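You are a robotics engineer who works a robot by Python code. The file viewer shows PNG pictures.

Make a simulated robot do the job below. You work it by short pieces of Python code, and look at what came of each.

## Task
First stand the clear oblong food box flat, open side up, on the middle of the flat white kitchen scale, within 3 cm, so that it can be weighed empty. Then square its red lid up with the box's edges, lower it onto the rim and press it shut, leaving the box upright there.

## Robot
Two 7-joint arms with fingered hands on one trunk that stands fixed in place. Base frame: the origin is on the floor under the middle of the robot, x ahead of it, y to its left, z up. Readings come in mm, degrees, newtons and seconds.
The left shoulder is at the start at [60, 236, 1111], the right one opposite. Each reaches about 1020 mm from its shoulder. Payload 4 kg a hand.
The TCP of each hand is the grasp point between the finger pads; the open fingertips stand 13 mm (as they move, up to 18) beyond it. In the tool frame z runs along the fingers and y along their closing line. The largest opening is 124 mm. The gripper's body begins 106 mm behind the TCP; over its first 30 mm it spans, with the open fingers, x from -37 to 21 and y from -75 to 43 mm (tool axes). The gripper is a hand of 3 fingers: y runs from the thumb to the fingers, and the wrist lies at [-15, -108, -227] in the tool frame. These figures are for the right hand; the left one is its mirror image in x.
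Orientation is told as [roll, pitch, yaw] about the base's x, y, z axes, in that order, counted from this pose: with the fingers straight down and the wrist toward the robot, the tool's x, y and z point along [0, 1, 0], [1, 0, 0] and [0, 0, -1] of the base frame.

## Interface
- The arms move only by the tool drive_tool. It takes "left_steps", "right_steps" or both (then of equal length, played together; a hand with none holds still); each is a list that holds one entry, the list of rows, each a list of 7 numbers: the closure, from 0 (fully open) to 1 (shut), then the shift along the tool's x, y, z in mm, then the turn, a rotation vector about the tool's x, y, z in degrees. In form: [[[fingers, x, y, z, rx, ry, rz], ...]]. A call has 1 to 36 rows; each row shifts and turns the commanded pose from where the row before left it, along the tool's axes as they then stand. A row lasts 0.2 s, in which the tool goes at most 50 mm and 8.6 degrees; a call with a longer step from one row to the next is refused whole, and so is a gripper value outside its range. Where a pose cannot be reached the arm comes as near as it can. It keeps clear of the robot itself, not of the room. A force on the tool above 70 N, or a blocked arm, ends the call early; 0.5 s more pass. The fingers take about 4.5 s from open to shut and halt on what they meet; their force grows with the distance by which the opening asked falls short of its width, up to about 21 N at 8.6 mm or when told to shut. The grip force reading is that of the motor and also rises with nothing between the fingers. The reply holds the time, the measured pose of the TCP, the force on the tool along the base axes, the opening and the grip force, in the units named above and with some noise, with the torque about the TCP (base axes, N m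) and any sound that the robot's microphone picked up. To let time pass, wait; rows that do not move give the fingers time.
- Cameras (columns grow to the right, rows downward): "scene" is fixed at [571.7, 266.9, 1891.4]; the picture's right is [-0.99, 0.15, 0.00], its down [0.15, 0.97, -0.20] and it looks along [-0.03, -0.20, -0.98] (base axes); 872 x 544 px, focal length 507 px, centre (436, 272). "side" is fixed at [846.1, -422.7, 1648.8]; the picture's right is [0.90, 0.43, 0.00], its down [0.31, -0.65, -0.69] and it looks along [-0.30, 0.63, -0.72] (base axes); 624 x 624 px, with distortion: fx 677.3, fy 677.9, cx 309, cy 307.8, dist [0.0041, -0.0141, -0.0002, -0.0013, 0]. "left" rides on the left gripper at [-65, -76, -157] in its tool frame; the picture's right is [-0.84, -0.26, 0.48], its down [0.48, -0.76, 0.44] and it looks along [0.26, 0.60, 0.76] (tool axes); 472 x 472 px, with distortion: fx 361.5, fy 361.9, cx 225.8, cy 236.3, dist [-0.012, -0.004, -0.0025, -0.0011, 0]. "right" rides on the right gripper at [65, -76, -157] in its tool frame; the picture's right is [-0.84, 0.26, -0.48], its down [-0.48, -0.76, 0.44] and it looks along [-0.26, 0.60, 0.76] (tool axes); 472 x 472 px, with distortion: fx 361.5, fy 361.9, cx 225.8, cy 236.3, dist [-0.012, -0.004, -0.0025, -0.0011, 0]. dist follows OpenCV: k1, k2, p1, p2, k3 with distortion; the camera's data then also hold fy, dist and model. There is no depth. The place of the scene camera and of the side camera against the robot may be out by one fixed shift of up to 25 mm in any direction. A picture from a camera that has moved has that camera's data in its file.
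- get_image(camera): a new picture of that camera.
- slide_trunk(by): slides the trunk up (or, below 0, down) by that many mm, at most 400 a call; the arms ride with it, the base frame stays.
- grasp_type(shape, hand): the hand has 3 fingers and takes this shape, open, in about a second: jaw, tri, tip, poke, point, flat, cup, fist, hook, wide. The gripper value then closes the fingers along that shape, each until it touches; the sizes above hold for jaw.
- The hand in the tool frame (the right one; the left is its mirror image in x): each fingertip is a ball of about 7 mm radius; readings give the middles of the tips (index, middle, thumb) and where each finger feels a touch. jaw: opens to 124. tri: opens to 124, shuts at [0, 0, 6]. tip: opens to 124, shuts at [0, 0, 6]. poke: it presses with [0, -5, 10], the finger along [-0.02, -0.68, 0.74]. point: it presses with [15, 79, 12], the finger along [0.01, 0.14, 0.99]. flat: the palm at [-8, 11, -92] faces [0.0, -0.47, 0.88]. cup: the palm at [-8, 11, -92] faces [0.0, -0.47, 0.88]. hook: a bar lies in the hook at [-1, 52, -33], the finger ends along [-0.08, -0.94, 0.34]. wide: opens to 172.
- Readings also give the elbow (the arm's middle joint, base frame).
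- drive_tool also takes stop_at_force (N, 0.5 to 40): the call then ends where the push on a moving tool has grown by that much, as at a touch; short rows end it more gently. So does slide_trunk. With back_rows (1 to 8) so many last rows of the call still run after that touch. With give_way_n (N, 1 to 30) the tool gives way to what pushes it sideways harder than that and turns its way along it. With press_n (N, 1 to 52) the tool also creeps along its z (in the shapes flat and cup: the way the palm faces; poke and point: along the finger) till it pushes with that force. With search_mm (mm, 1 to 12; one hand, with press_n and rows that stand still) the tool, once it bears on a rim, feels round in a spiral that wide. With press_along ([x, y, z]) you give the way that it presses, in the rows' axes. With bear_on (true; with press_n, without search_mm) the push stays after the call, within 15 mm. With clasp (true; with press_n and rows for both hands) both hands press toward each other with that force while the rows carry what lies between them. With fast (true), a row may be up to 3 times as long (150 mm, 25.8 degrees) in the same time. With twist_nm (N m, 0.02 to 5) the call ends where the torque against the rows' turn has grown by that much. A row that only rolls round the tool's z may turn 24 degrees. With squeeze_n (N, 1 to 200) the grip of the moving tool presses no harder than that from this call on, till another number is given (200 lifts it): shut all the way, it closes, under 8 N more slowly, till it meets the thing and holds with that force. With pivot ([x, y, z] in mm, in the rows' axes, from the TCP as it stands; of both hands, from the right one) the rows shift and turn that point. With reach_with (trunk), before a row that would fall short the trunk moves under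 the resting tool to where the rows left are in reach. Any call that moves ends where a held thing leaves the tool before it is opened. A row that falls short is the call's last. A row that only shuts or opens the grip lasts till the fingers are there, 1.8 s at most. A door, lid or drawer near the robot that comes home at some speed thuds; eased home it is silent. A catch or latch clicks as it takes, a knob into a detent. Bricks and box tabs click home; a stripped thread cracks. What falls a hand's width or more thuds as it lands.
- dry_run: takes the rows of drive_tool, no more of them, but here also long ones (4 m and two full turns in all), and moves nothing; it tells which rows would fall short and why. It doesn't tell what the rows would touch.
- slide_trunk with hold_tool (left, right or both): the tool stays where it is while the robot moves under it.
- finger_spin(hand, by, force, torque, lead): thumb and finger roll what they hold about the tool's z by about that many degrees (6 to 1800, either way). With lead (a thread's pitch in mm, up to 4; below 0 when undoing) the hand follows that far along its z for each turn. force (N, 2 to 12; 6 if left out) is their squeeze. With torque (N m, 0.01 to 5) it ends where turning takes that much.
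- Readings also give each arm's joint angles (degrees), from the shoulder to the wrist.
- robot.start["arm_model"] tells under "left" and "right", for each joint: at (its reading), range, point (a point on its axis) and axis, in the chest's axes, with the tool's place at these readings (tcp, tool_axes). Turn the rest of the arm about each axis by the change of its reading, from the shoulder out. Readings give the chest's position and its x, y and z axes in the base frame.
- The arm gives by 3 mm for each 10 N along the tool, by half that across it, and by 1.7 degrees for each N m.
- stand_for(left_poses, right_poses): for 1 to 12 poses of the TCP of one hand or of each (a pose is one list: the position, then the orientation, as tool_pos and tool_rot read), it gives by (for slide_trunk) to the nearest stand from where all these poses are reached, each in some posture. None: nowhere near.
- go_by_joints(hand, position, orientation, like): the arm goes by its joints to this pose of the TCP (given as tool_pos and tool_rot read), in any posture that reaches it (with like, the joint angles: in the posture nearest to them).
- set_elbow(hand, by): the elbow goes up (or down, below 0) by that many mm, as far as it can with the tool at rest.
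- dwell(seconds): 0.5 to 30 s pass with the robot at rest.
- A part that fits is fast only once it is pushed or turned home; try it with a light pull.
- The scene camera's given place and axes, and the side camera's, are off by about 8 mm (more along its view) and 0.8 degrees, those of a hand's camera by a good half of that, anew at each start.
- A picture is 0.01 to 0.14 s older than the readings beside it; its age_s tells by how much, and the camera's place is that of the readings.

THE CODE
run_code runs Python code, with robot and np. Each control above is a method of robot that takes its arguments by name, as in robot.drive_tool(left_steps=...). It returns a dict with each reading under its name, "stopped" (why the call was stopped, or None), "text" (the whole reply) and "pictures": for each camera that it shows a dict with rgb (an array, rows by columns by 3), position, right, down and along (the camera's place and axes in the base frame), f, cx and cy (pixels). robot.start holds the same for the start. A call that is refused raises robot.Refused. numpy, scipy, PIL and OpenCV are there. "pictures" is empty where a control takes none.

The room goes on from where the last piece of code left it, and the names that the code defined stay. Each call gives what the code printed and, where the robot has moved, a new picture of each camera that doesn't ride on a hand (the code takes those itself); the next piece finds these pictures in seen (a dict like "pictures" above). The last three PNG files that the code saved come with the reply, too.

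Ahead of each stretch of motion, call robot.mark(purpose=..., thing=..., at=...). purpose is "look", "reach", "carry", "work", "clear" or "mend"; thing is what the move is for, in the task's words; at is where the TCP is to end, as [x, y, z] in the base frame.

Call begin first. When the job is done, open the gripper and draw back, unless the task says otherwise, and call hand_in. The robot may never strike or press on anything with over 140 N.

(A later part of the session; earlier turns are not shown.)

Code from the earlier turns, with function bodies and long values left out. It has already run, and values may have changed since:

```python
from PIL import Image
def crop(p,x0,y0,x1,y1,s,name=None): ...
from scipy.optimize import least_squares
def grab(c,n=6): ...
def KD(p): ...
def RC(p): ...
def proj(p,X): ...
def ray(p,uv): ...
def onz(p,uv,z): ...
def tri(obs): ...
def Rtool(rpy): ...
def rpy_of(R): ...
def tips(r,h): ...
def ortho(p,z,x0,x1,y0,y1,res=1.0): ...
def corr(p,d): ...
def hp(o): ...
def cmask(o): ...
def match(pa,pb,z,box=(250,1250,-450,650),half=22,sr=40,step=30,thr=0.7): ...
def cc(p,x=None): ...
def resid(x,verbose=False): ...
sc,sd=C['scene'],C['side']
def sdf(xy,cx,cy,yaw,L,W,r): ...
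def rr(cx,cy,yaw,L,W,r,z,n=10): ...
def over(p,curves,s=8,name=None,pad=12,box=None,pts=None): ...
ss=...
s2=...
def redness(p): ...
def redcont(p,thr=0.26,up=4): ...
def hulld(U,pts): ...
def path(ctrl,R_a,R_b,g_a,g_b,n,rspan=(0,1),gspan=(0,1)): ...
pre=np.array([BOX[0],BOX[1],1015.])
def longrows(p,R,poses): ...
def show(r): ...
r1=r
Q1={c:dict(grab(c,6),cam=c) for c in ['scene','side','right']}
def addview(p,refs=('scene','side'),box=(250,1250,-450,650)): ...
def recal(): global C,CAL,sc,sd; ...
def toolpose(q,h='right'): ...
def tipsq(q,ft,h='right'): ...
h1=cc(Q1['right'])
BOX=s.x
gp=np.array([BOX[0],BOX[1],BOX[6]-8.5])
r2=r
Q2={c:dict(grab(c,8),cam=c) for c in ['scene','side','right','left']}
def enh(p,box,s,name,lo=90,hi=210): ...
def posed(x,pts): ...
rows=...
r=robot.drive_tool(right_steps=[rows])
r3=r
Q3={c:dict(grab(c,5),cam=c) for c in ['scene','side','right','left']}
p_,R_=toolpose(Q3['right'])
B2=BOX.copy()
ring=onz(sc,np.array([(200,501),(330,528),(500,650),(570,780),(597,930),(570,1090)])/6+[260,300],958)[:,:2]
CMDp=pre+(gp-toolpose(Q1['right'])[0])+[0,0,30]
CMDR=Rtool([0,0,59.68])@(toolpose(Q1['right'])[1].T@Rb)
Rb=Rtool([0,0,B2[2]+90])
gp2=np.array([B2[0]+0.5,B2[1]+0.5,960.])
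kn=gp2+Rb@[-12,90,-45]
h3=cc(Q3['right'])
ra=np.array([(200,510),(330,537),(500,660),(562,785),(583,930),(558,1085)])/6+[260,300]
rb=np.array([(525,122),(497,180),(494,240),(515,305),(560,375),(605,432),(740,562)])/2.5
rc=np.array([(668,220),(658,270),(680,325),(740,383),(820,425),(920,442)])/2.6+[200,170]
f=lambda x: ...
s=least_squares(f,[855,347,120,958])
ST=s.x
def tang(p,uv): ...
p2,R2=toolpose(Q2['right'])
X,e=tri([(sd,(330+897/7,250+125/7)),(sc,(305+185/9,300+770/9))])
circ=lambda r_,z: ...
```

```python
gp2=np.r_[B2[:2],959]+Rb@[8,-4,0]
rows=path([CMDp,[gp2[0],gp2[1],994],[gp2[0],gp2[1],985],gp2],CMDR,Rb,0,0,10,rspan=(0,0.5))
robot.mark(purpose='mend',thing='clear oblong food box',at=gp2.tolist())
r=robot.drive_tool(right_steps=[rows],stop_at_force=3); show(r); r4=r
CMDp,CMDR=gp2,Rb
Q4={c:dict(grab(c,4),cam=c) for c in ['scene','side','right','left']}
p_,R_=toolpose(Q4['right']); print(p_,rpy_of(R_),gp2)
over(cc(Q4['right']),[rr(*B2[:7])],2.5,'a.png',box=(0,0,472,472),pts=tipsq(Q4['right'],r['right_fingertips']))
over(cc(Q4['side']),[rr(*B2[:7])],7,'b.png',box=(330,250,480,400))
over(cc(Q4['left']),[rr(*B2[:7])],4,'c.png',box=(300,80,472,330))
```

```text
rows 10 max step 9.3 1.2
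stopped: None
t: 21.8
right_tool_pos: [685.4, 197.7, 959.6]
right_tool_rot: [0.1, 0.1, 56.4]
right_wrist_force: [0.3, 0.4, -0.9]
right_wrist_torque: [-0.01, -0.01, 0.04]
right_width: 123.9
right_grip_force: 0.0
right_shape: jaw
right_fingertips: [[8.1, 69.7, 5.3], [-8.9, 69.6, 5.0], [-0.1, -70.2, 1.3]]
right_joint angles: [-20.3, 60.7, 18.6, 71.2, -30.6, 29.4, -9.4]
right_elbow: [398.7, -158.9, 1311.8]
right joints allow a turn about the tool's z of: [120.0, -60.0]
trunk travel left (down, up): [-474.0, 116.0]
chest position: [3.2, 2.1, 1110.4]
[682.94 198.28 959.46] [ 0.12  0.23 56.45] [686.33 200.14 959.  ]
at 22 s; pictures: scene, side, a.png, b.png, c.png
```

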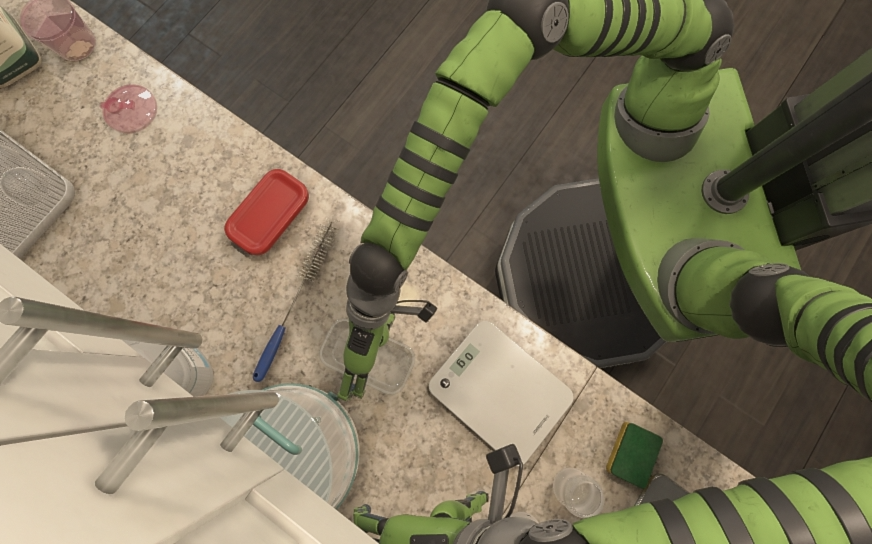

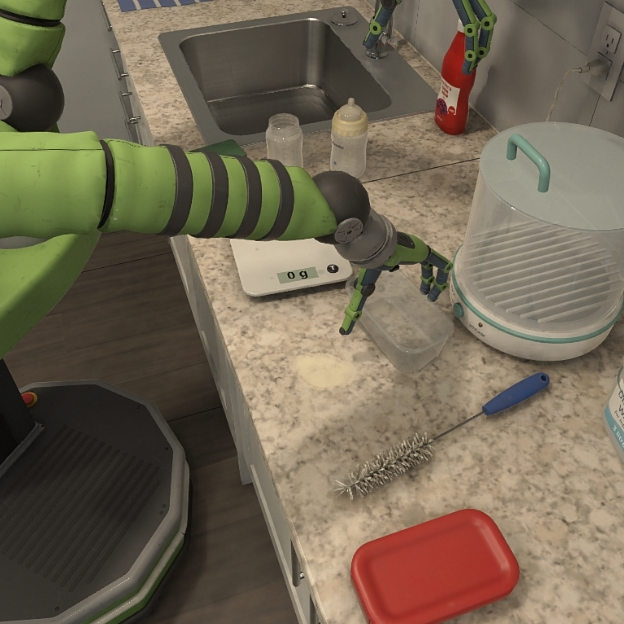

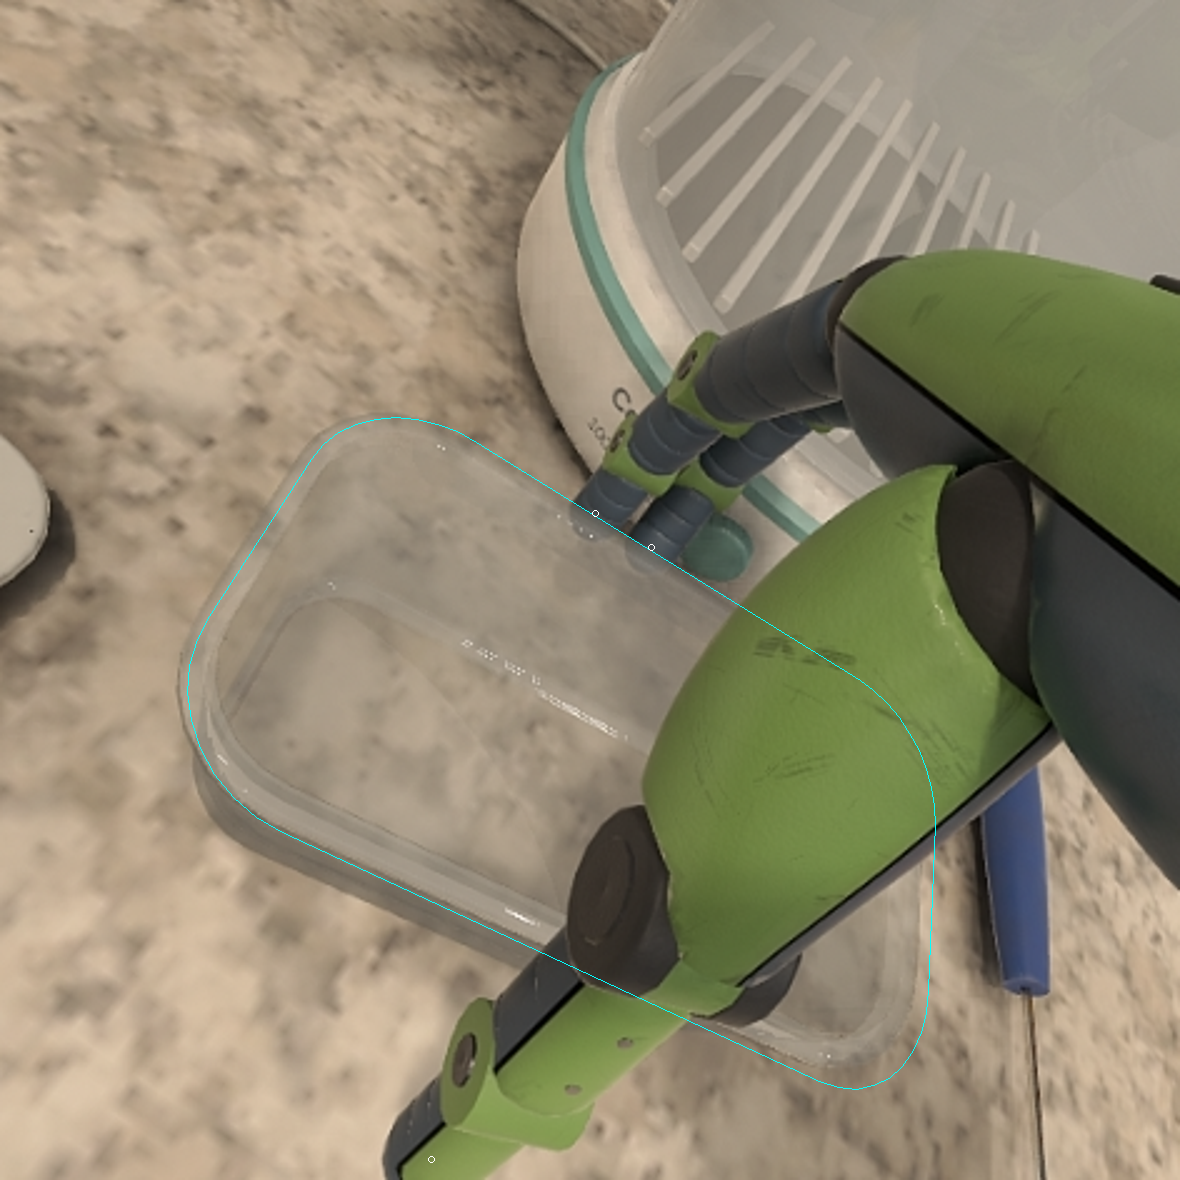

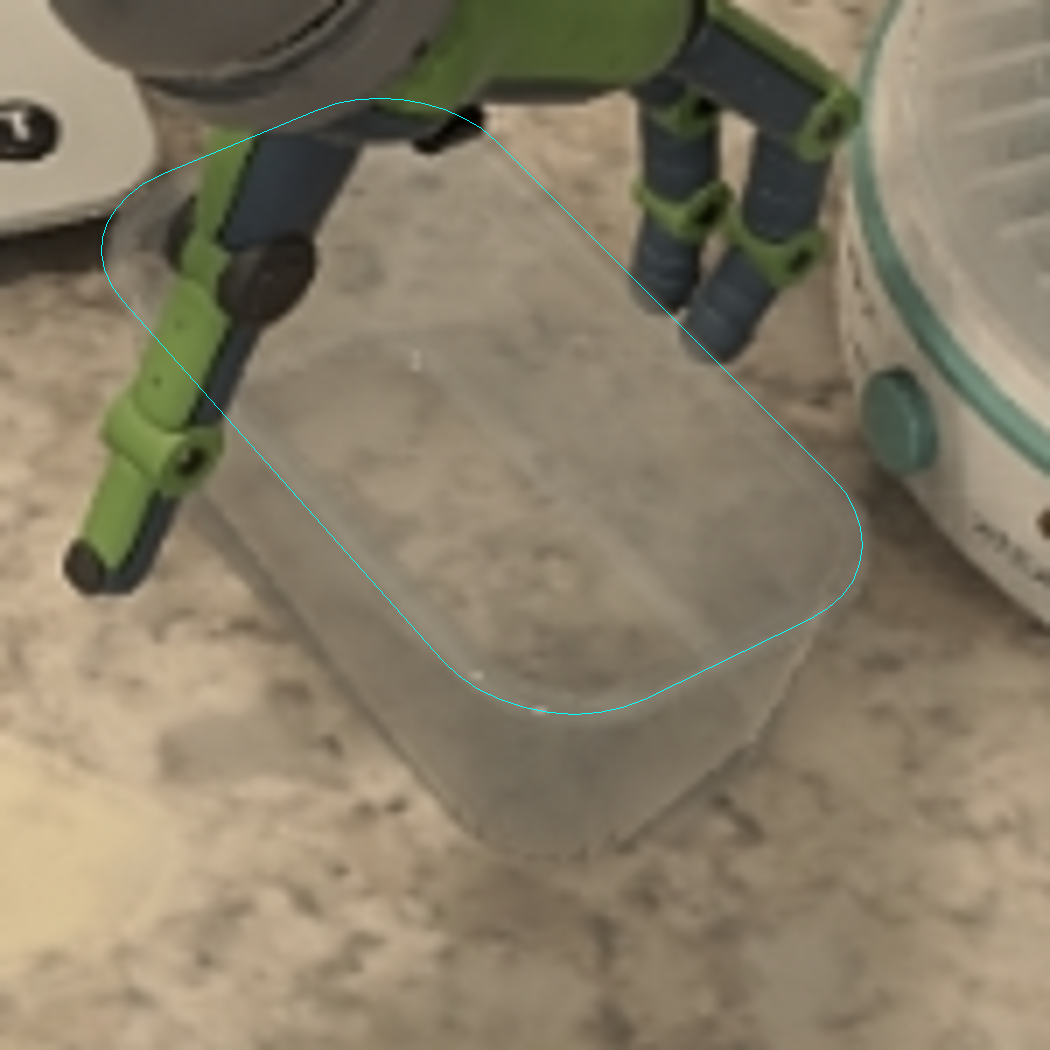

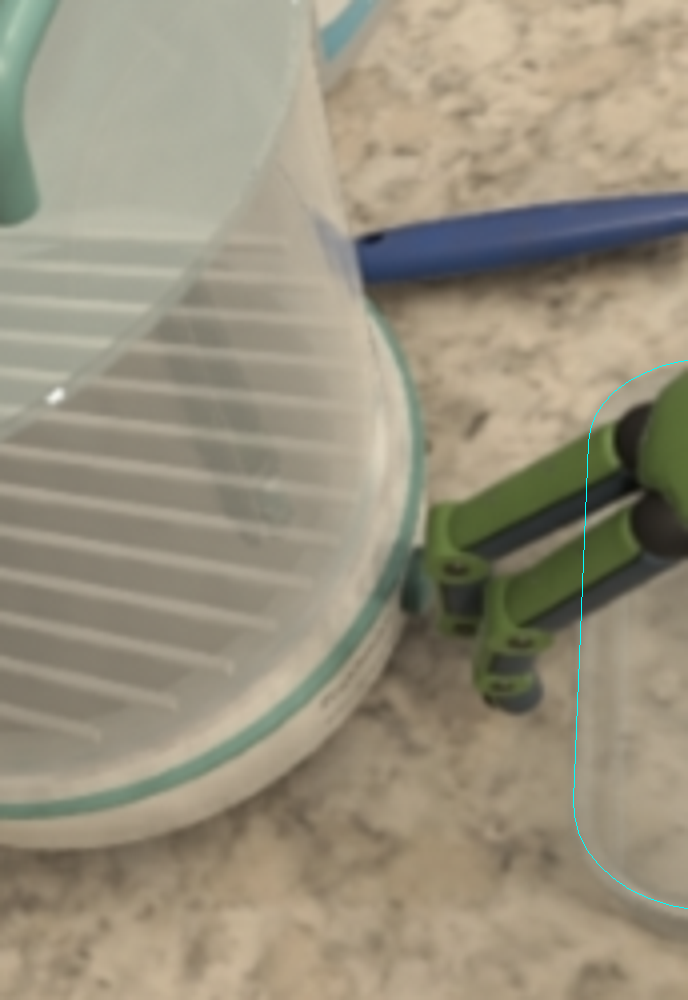

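```python
gs=np.linspace(0.04,0.33,9)
rows=[[float(g),-1.0 if 1<=i<=5 else 0,0.8 if 1<=i<=5 else 0,0,0,0,0] for i,g in enumerate(gs)]
CMDp=CMDp+CMDR@[-5,4,0]
robot.mark(purpose='reach',thing='clear oblong food box',at=CMDp.tolist())
r=robot.drive_tool(right_steps=[rows],squeeze_n=6); show(r); r5=r
Q5={c:dict(grab(c,3),cam=c) for c in ['scene','side','right','left']}
p_,R_=toolpose(Q5['right']); print(p_,rpy_of(R_),CMDp)
over(cc(Q5['right']),[rr(*B2[:7])],2.5,'a.png',box=(0,0,472,472),pts=tipsq(Q5['right'],r['right_fingertips']))
over(cc(Q5['side']),[rr(*B2[:7])],7,'b.png',box=(330,250,480,400))
```

```text
stopped: None
t: 24.5
right_tool_pos: [692.0, 198.0, 961.5]
right_tool_rot: [0.1, 0.2, 56.4]
right_wrist_force: [-1.3, -1.9, 2.4]
right_mean force: [-0.42, -0.48, 0.85]
right_wrist_torque: [-0.13, 0.07, 0.0]
right_width: 90.7
right_grip_force: 5.7
right_shape: jaw
right_fingertips: [[7.9, 52.1, 5.5], [-9.2, 52.1, 4.9], [-0.3, -55.0, 4.5]]
right_touch: [[8.9, 51.4, -3.9], [-8.9, 46.0, 3.8], [1.5, -38.5, -9.5]]
right_joint angles: [-20.2, 61.7, 19.0, 69.1, -30.4, 30.7, -10.2]
right_elbow: [402.1, -157.5, 1305.5]
right joints allow a turn about the tool's z of: [110.0, -50.0]
trunk travel left (down, up): [-474.0, 116.0]
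chest position: [3.0, 2.0, 1110.4]
[690.11 198.16 960.91] [ 0.1   0.36 56.41] [692.71 200.67 959.  ]
at 25 s; pictures: scene, side, a.png, b.png
```

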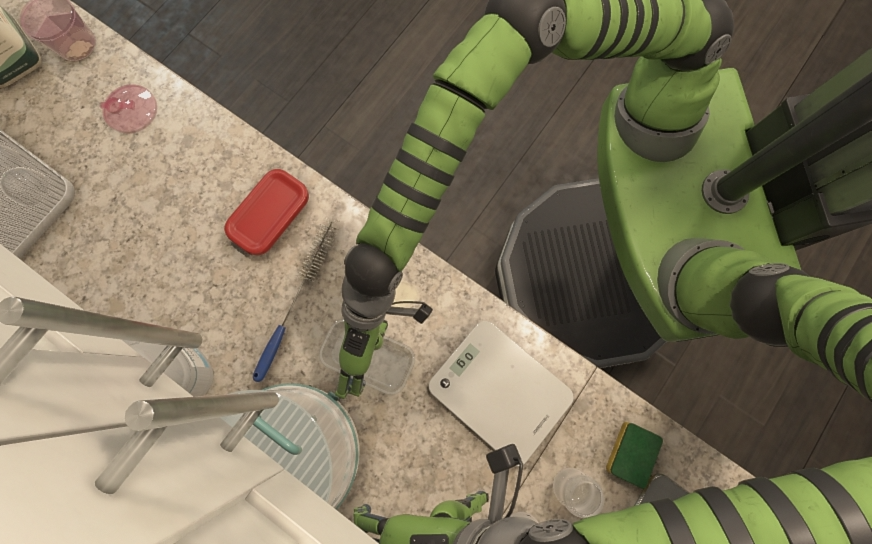

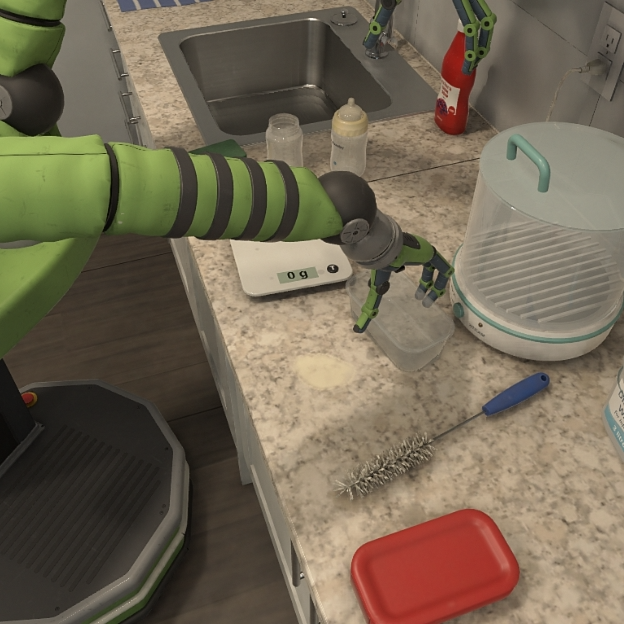

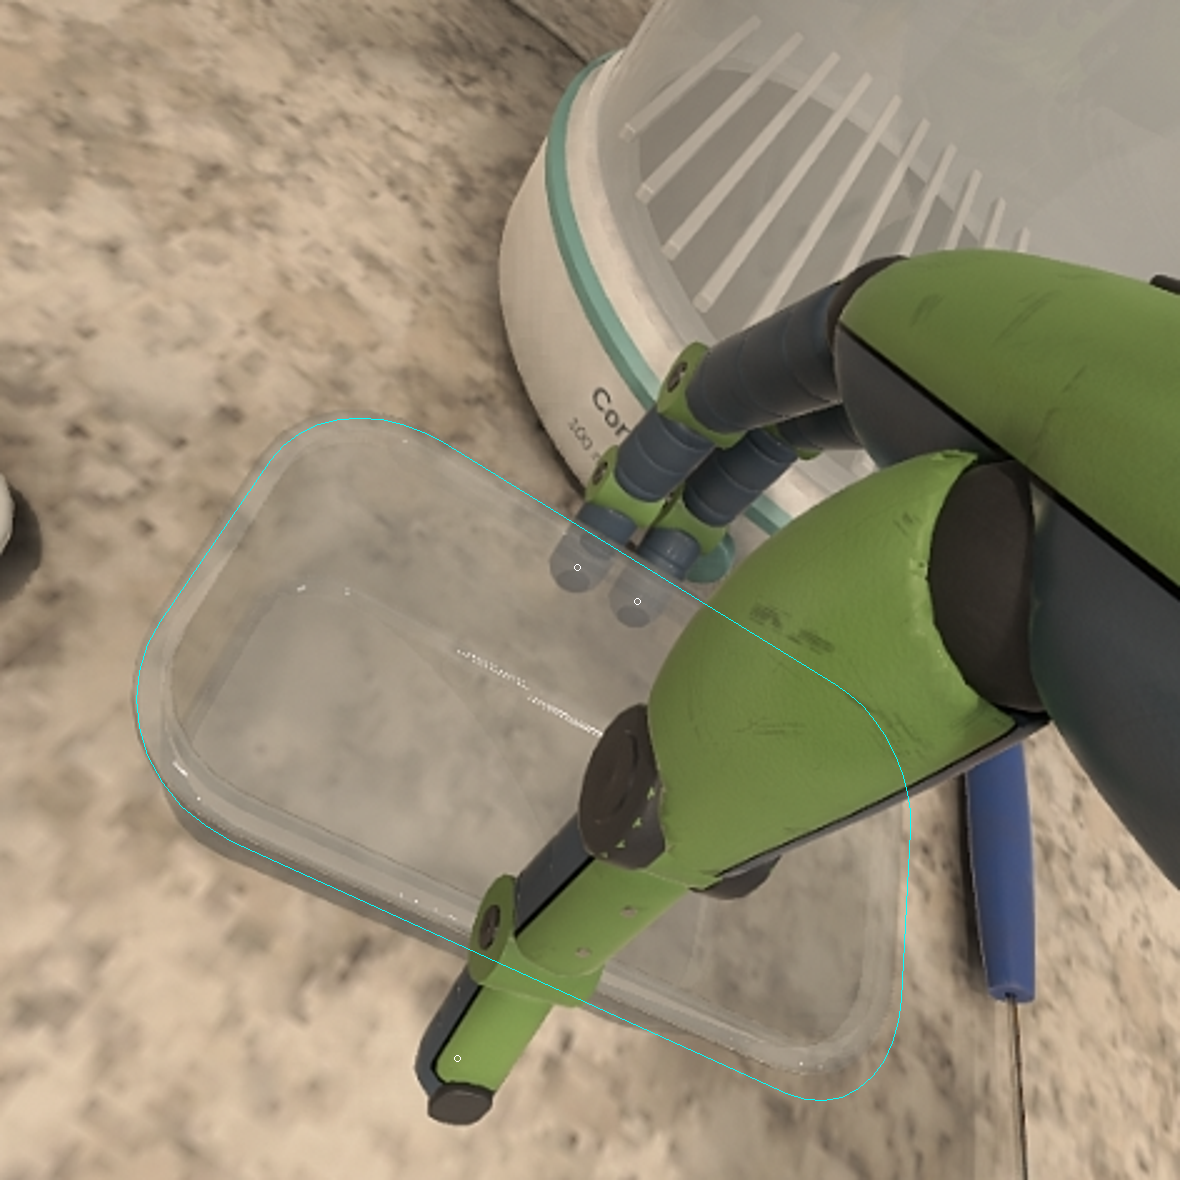

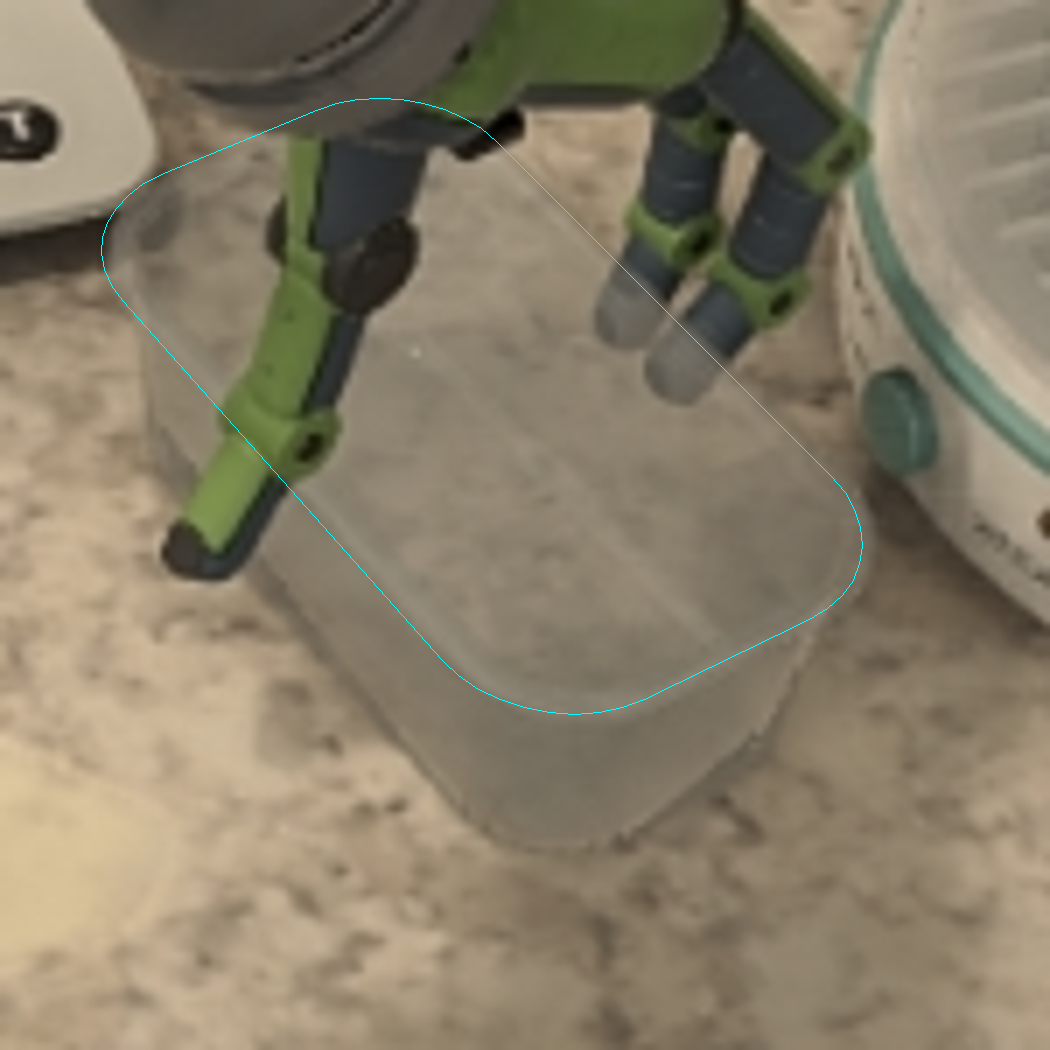

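```python
robot.mark(purpose='carry',thing='clear oblong food box',at=[471.,302.,979.])
tgt=CMDp+[-6,-2,24]
rows=path([CMDp,CMDp+[0,0,14],tgt],CMDR,CMDR,0.33,0.33,5)
r=robot.drive_tool(right_steps=[rows]); show(r); r6=r
B3=B2.copy(); B3[:2]+=[-6,-2]; B3[6]+=24
CMDp=tgt
Q6={c:dict(grab(c,3),cam=c) for c in ['scene','side','right']}
p_,R_=toolpose(Q6['right']); print(p_,rpy_of(R_),CMDp)
over(cc(Q6['right']),[rr(*B3[:7])],2.5,'a.png',box=(0,0,472,472),pts=tipsq(Q6['right'],r['right_fingertips']))
over(cc(Q6['side']),[rr(*B3[:7])],7,'b.png',box=(330,240,480,390))
s=least_squares(lambda x:np.r_[sdf(onz(sc,ss,x[6])[:,:2],*x[:6]),sdf(onz(sd,s2,x[6])[:,:2],*x[:6])],[480,300,-50,220,180,20,928],loss='soft_l1'); SCL=s.x; print('scale',SCL,s.fun)
print('T',tri([(sc,(200+735/3,150+699/3)),(sd,(200+345/2.6,170+257/2.6))]))
print('spot',tri([(sc,(200+937/3,150+649/3)),(sd,(200+148/2.6,170+206/2.6))]))
over(sd,[rr(*SCL)],6,'c.png')
```

```text
rows 5 max step 7.4 0.0
stopped: stopped in row 5 (right hand): the held thing left the tool; the commanded pose is now the measured one
t: 26.1
right_tool_pos: [687.6, 198.3, 984.3]
right_tool_rot: [0.1, 0.0, 56.4]
right_wrist_force: [0.7, 0.1, 0.0]
right_wrist_torque: [-0.01, 0.03, 0.01]
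right_width: 84.0
right_grip_force: 0.1
right_shape: jaw
right_fingertips: [[8.3, 46.6, 5.3], [-9.7, 49.5, 4.4], [0.3, -48.8, 4.8]]
right_joint angles: [-20.6, 59.4, 19.4, 70.0, -29.9, 32.0, -9.9]
right_elbow: [397.4, -164.6, 1318.9]
right joints allow a turn about the tool's z of: [110.0, -50.0]
trunk travel left (down, up): [-474.0, 116.0]
chest position: [3.2, 2.1, 1110.4]
stopped in row 5 (right hand): the held thing left the tool; the commanded pose is now the measured one
[685.81 197.3  983.6 ] [ 0.12  0.2  56.41] [686.71 198.67 983.  ]
scale [472.13 300.68 -49.94 221.19 171.29  24.95 927.56] [ 1.13  2.02  0.13 -0.61  0.47  0.39 -0.37  2.37  2.53  1.28  0.19 -1.01
  0.45  0.64 -0.88  0.73 -0.23 -0.36 -4.15 -4.16 -1.36  0.04 -1.63  0.3
 -0.11 -1.17]
T (array([569.  , 268.9 , 929.43]), [array([ 0., -0.]), array([0., 0.])])
spot (array([443.09, 259.52, 928.48]), [array([ 0.1, -0.1]), array([0.1, 0. ])])
at 26 s; pictures: scene, side, a.png, b.png, c.png
```

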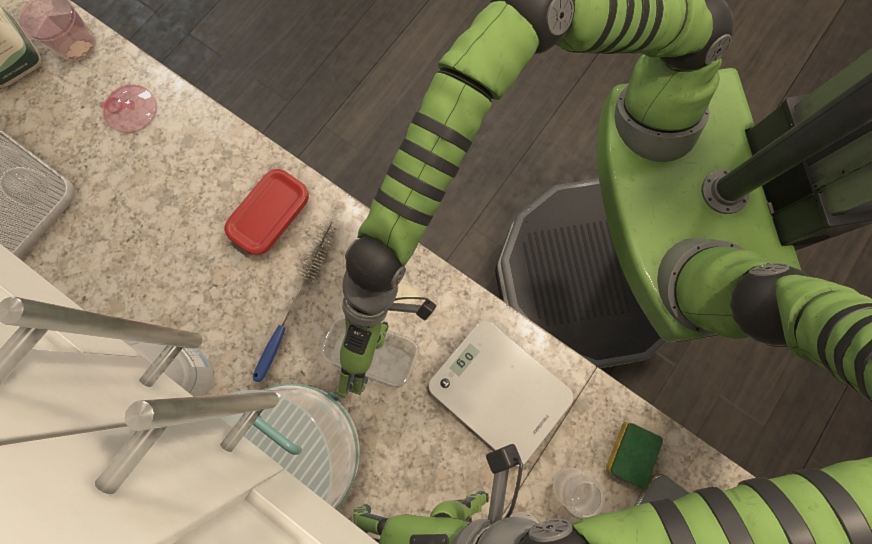

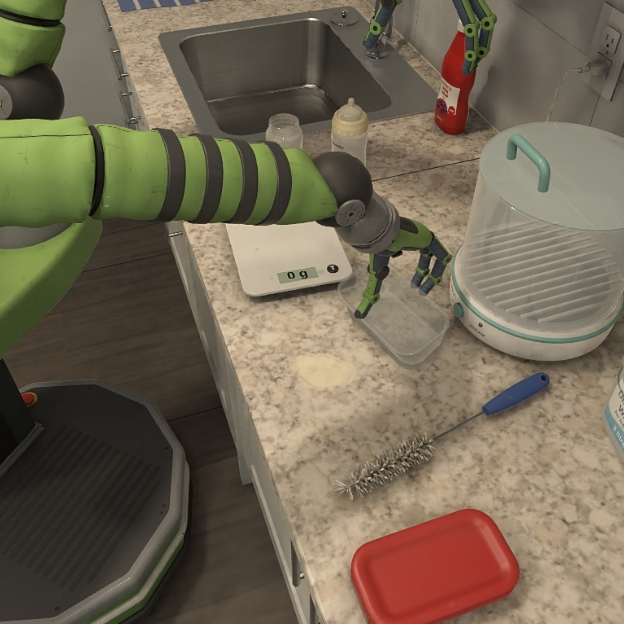

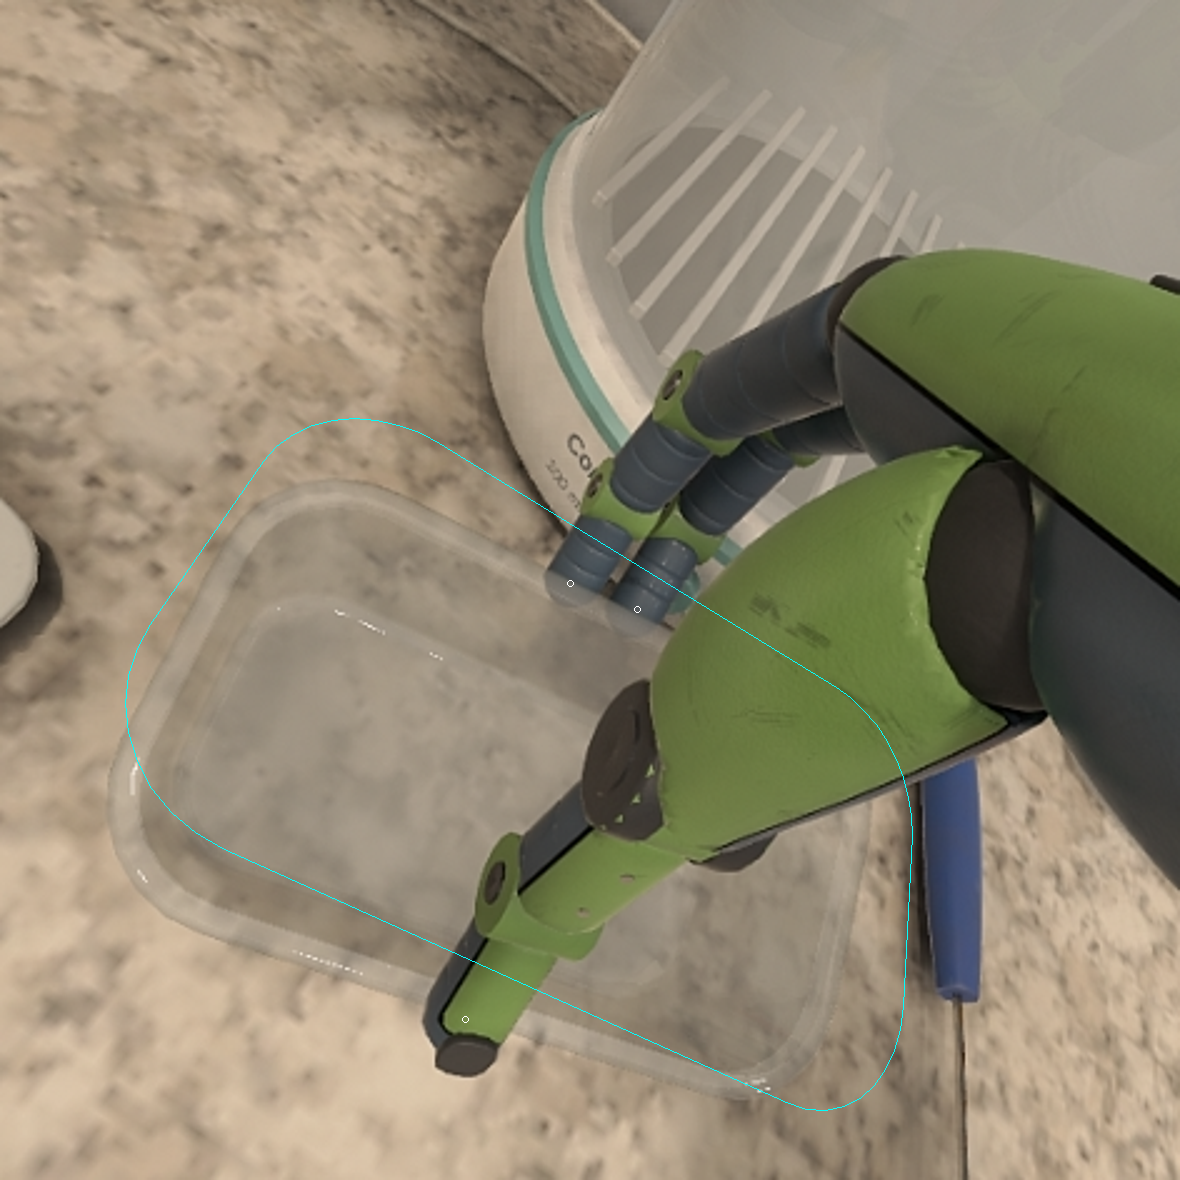

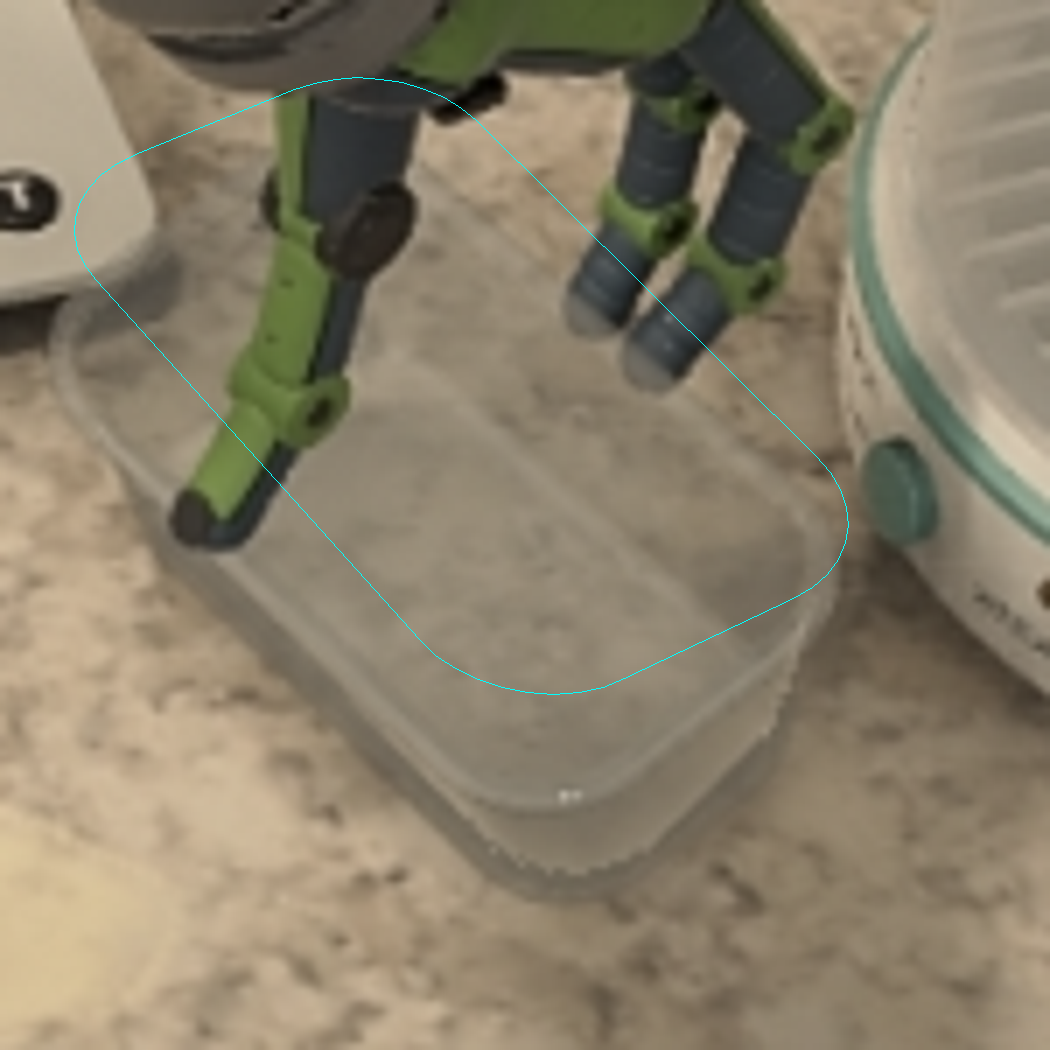

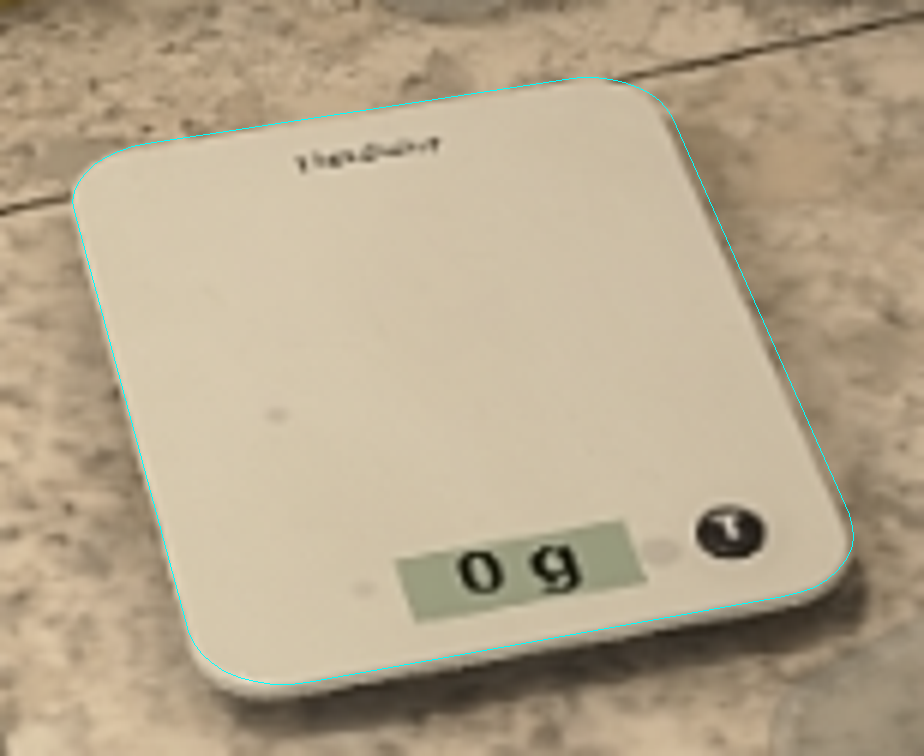

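```python
def pin(Q,uh,us):
    p_,R_=toolpose(Q['right']); h=cc(Q['right'])
    f=lambda x:np.r_[(proj(h,p_+R_@[x[0]+x[3],x[1],x[2]])[0]-np.array(uh)/2.5),(proj(sd,p_+R_@[x[0]-x[3],x[1],x[2]])[0]-us),(x[3]-10)/1.]
    s=least_squares(f,[0,-50,-20,10]); return s.x,s.fun
a=proj(sd,rr(702.73,175.88,-30.32,163.64,90.95,27.62,967.9)); o1=np.array([284,217])
print('124',pin(Q3,(465,1060),np.array([250,485])/7+[330,250]),r3['right_fingertips'][2])
print('124',pin(Q4,(465,1060),np.array([190,462])/7+[330,250]),r4['right_fingertips'][2])
print('112',pin(Q1,(465,1065),np.array([441,416])/5+o1),r1['right_fingertips'][2])
print('90',pin(Q5,(490,925),np.array([310,448])/7+[330,250]),r5['right_fingertips'][2])
print('84',pin(Q6,(496,882),np.array([320,412])/7+[330,240]),r6['right_fingertips'][2])
print('68',pin(Q2,(485,980),np.array([320,540])/7+[330,250]),r2['right_fingertips'][2])
print('MCP 124',pin(Q4,(610,890),np.array([268,285])/7+[330,250]))
print('MCP 90',pin(Q5,(615,780),np.array([372,268])/7+[330,250]))
print('MCP 84',pin(Q6,(615,755),np.array([368,230])/7+[330,240]))
Q7={c:dict(grab(c,4),cam=c) for c in ['scene','side','right','left']}
ims=[]
for Q in [Q4,Q1,Q5,Q7,Q2]:
    p_,R_=toolpose(Q['right']); u=proj(sd,p_+R_@[0,-45,-25])[0].astype(int)
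    ims.append(np.vstack([np.array(crop(Q['side'],u[0]-30,u[1]-45,u[0]+30,u[1]+45,6)),np.array(crop(Q['right'],140,252,320,472,2))]))
Image.fromarray(np.hstack(ims)).save('a.png')
crop(Q7['right'],0,0,472,472,2.5,'b.png')
crop(Q7['scene'],305,300,425,410,9,'c.png')
```

```text
124 (array([  1.02, -59.85, -27.03,   9.83]), array([-0.05,  0.05,  0.27, -0.1 , -0.17])) [-0.1, -70.2, 1.3]
124 (array([  0.49, -59.75, -26.72,  10.21]), array([ 0.07, -0.07, -0.4 ,  0.14,  0.21])) [-0.1, -70.2, 1.3]
112 (array([ -0.55, -60.77, -31.18,  12.63]), array([ 0.79, -0.7 , -3.93,  1.37,  2.63])) [-0.5, -65.2, 2.6]
90 (array([  0.94, -40.11, -21.11,  10.22]), array([ 0.11, -0.12, -0.53,  0.25,  0.22])) [-0.3, -55.0, 4.5]
84 (array([  2.27, -33.73, -21.34,  10.23]), array([ 0.13, -0.15, -0.6 ,  0.32,  0.23])) [0.3, -48.8, 4.8]
68 (array([  0.39, -48.64, -24.58,  10.2 ]), array([ 0.08, -0.1 , -0.42,  0.22,  0.2 ])) [-0.2, -41.2, 6.1]
MCP 124 (array([  3.53, -43.04, -61.8 ,  10.13]), array([ 0.07, -0.1 , -0.47,  0.3 ,  0.13]))
MCP 90 (array([  4.73, -27.91, -58.18,  10.17]), array([ 0.18, -0.28, -1.07,  0.84,  0.17]))
MCP 84 (array([  6.05, -25.14, -59.07,  10.18]), array([ 0.24, -0.37, -1.33,  1.1 ,  0.18]))
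at 26 s; pictures: a.png, b.png, c.png
```

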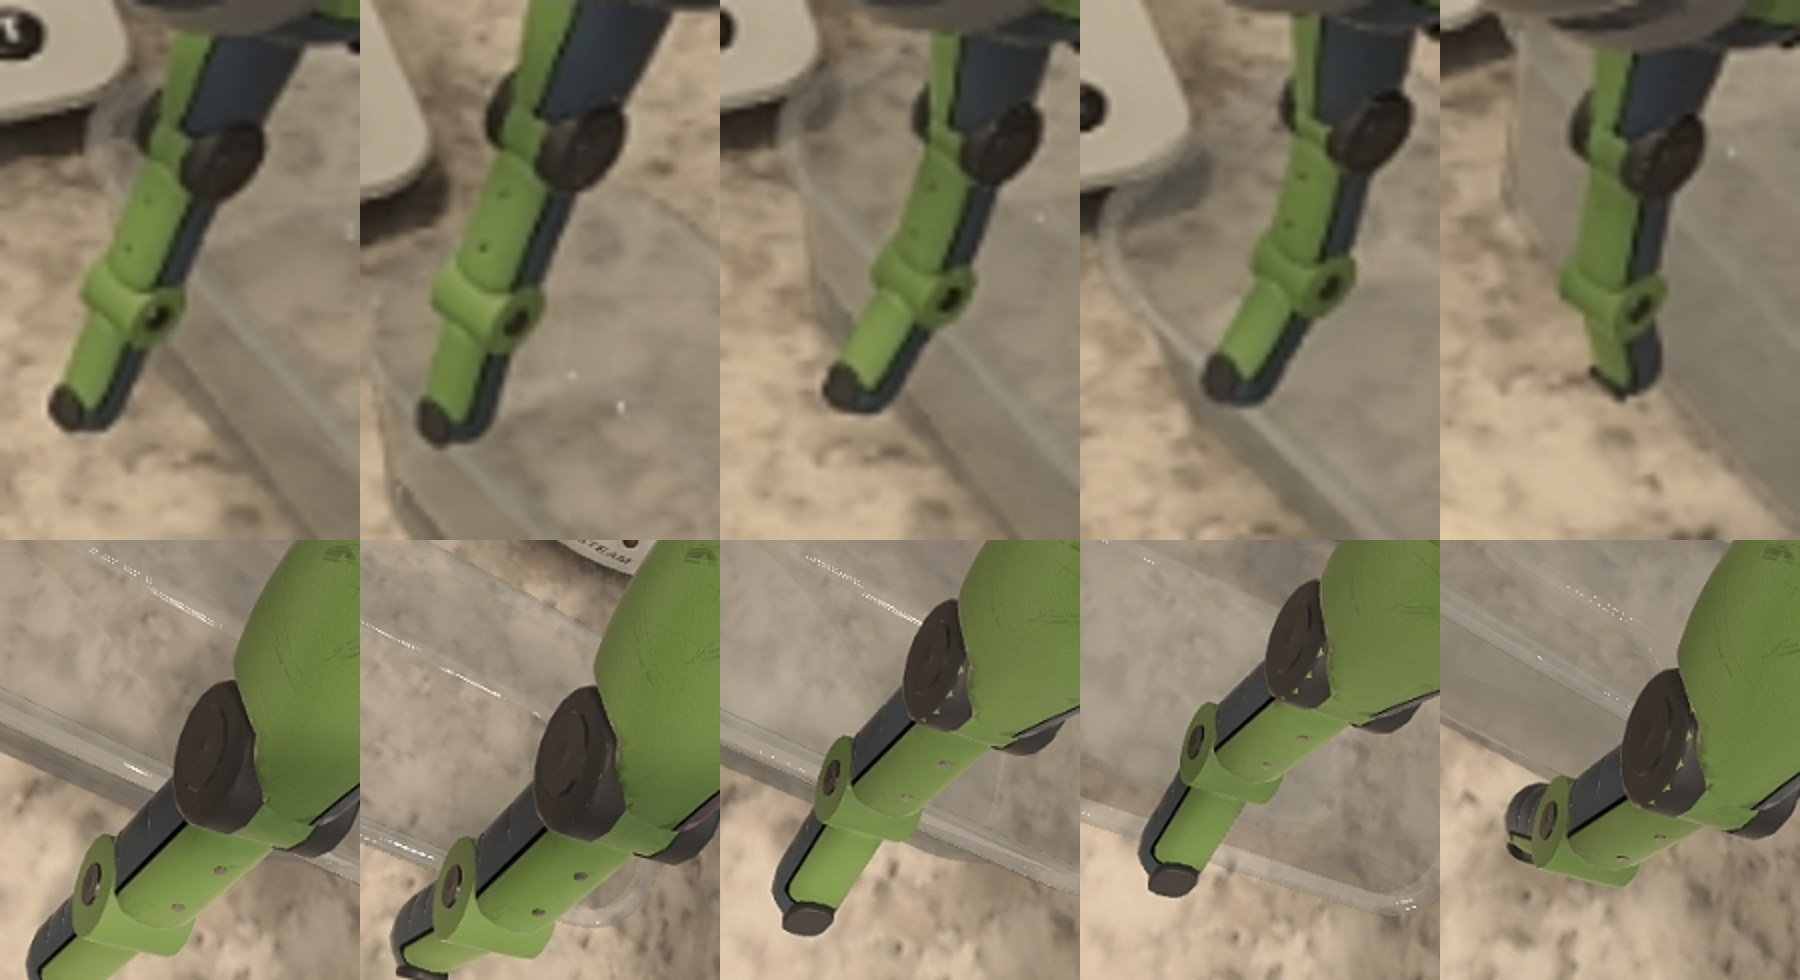

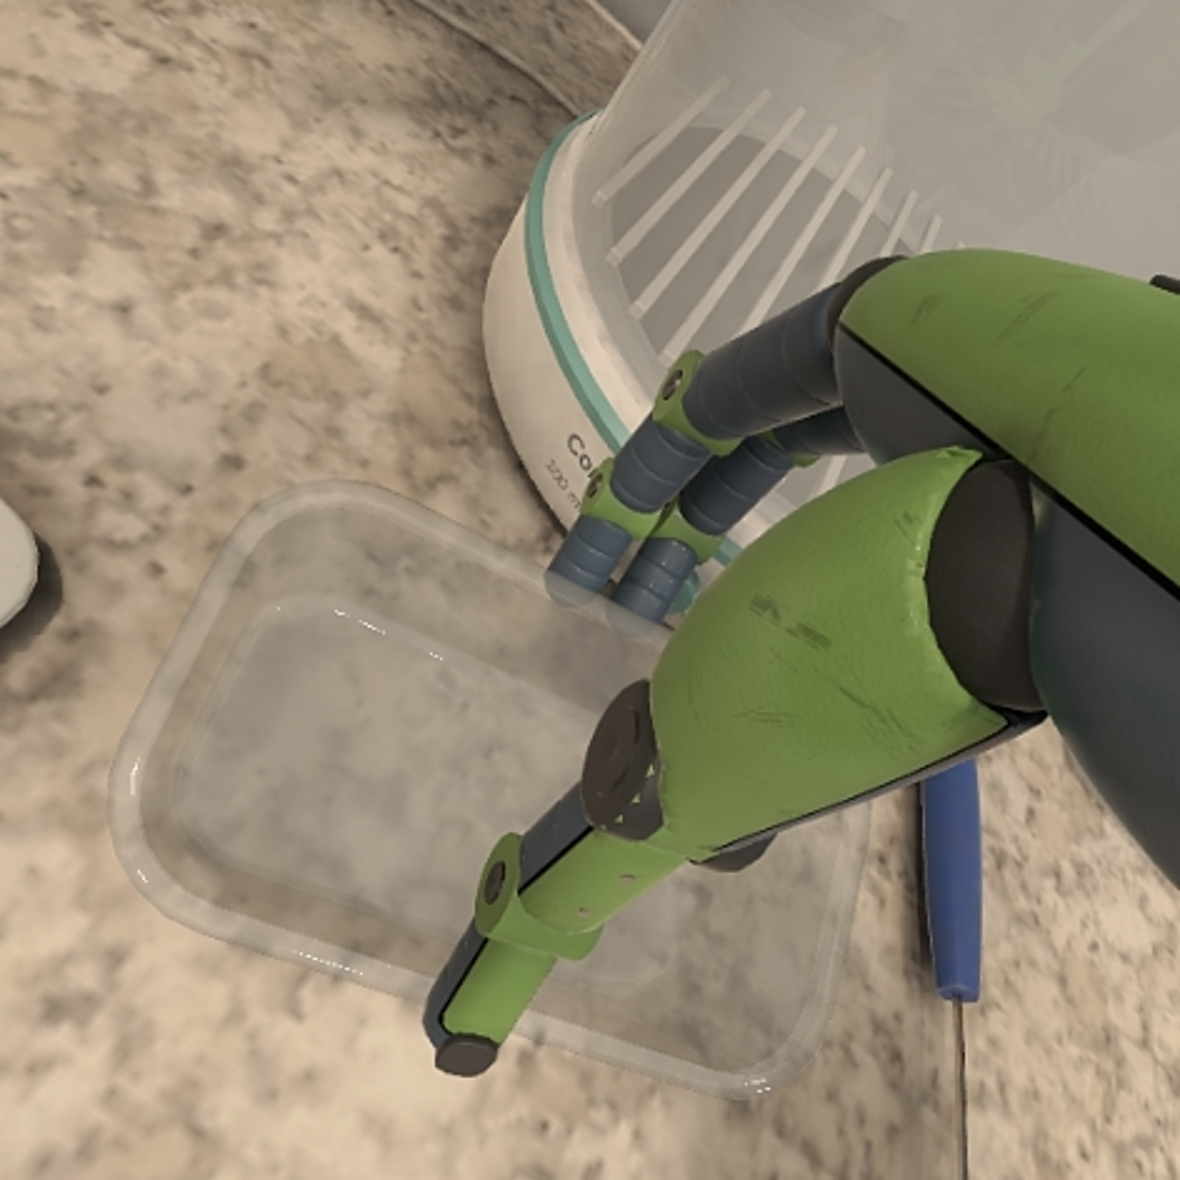

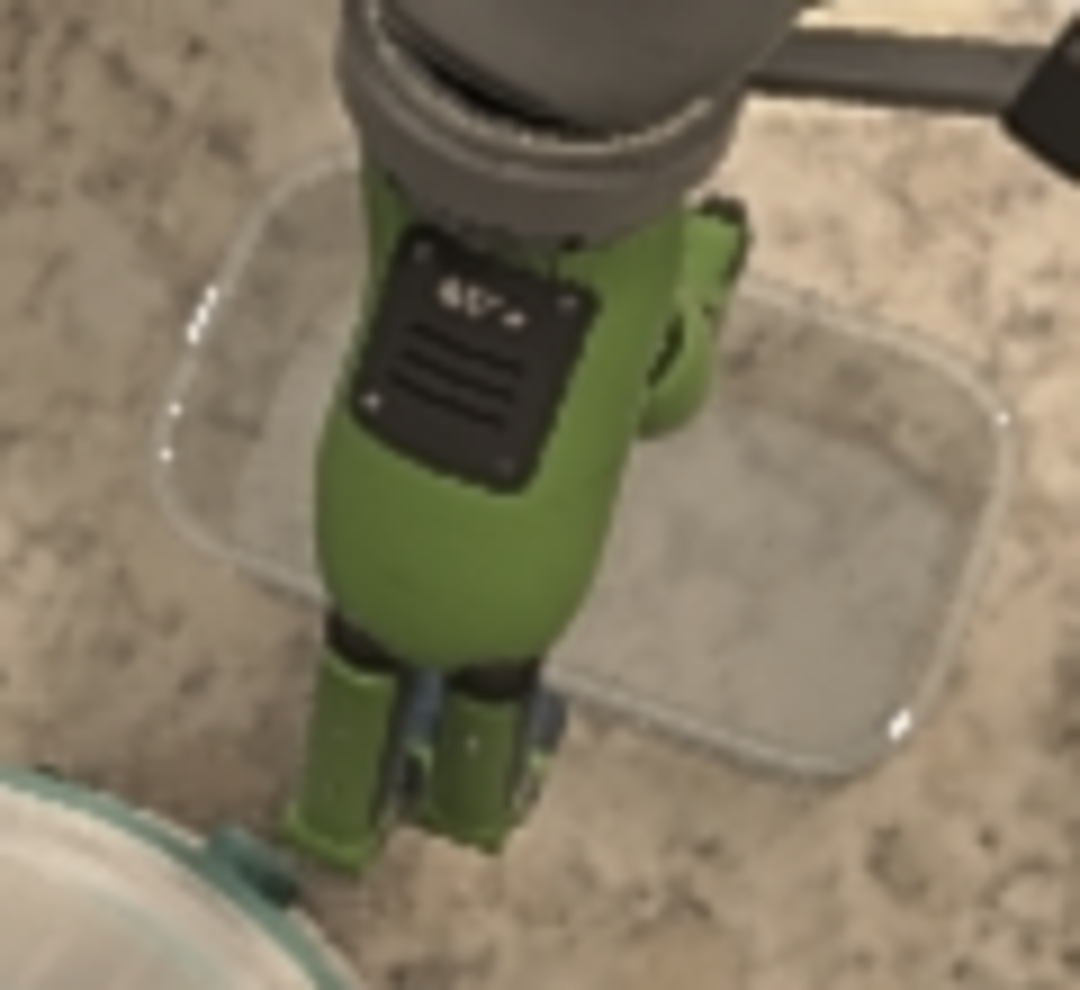

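```python
robot.mark(purpose='mend',thing='clear oblong food box',at=[687.,198.,984.])
r=robot.drive_tool(right_steps=[[[g,0,0,0,0,0,0] for g in (0.30,0.27,0.24,0.21,0.18)]]); show(r); r8=r
Q8={c:dict(grab(c,4),cam=c) for c in ['scene','side','right']}
p_,R_=toolpose(Q8['right']); print(p_,rpy_of(R_))
crop(Q8['right'],0,0,472,472,2.5,'a.png')
crop(Q8['side'],330,240,480,390,7,'b.png')
crop(Q8['scene'],305,300,425,410,9,'c.png')
```

```text
stopped: None
t: 27.9
right_tool_pos: [687.7, 198.2, 984.4]
right_tool_rot: [0.1, 0.0, 56.4]
right_wrist_force: [0.0, -0.3, 0.4]
right_mean force: [0.09, 0.0, 0.08]
right_wrist_torque: [-0.01, -0.03, 0.01]
right_width: 98.3
right_grip_force: 0.0
right_shape: jaw
right_fingertips: [[8.8, 57.2, 5.1], [-8.8, 58.4, 4.8], [0.0, -58.9, 4.4]]
right_joint angles: [-20.5, 59.4, 19.4, 70.0, -29.9, 32.0, -9.9]
right_elbow: [397.4, -164.6, 1318.9]
right joints allow a turn about the tool's z of: [110.0, -50.0]
trunk travel left (down, up): [-474.0, 116.0]
chest position: [3.2, 2.1, 1110.4]
[685.83 197.11 983.71] [ 0.12  0.19 56.41]
at 28 s; pictures: scene, side, a.png, b.png, c.png
```

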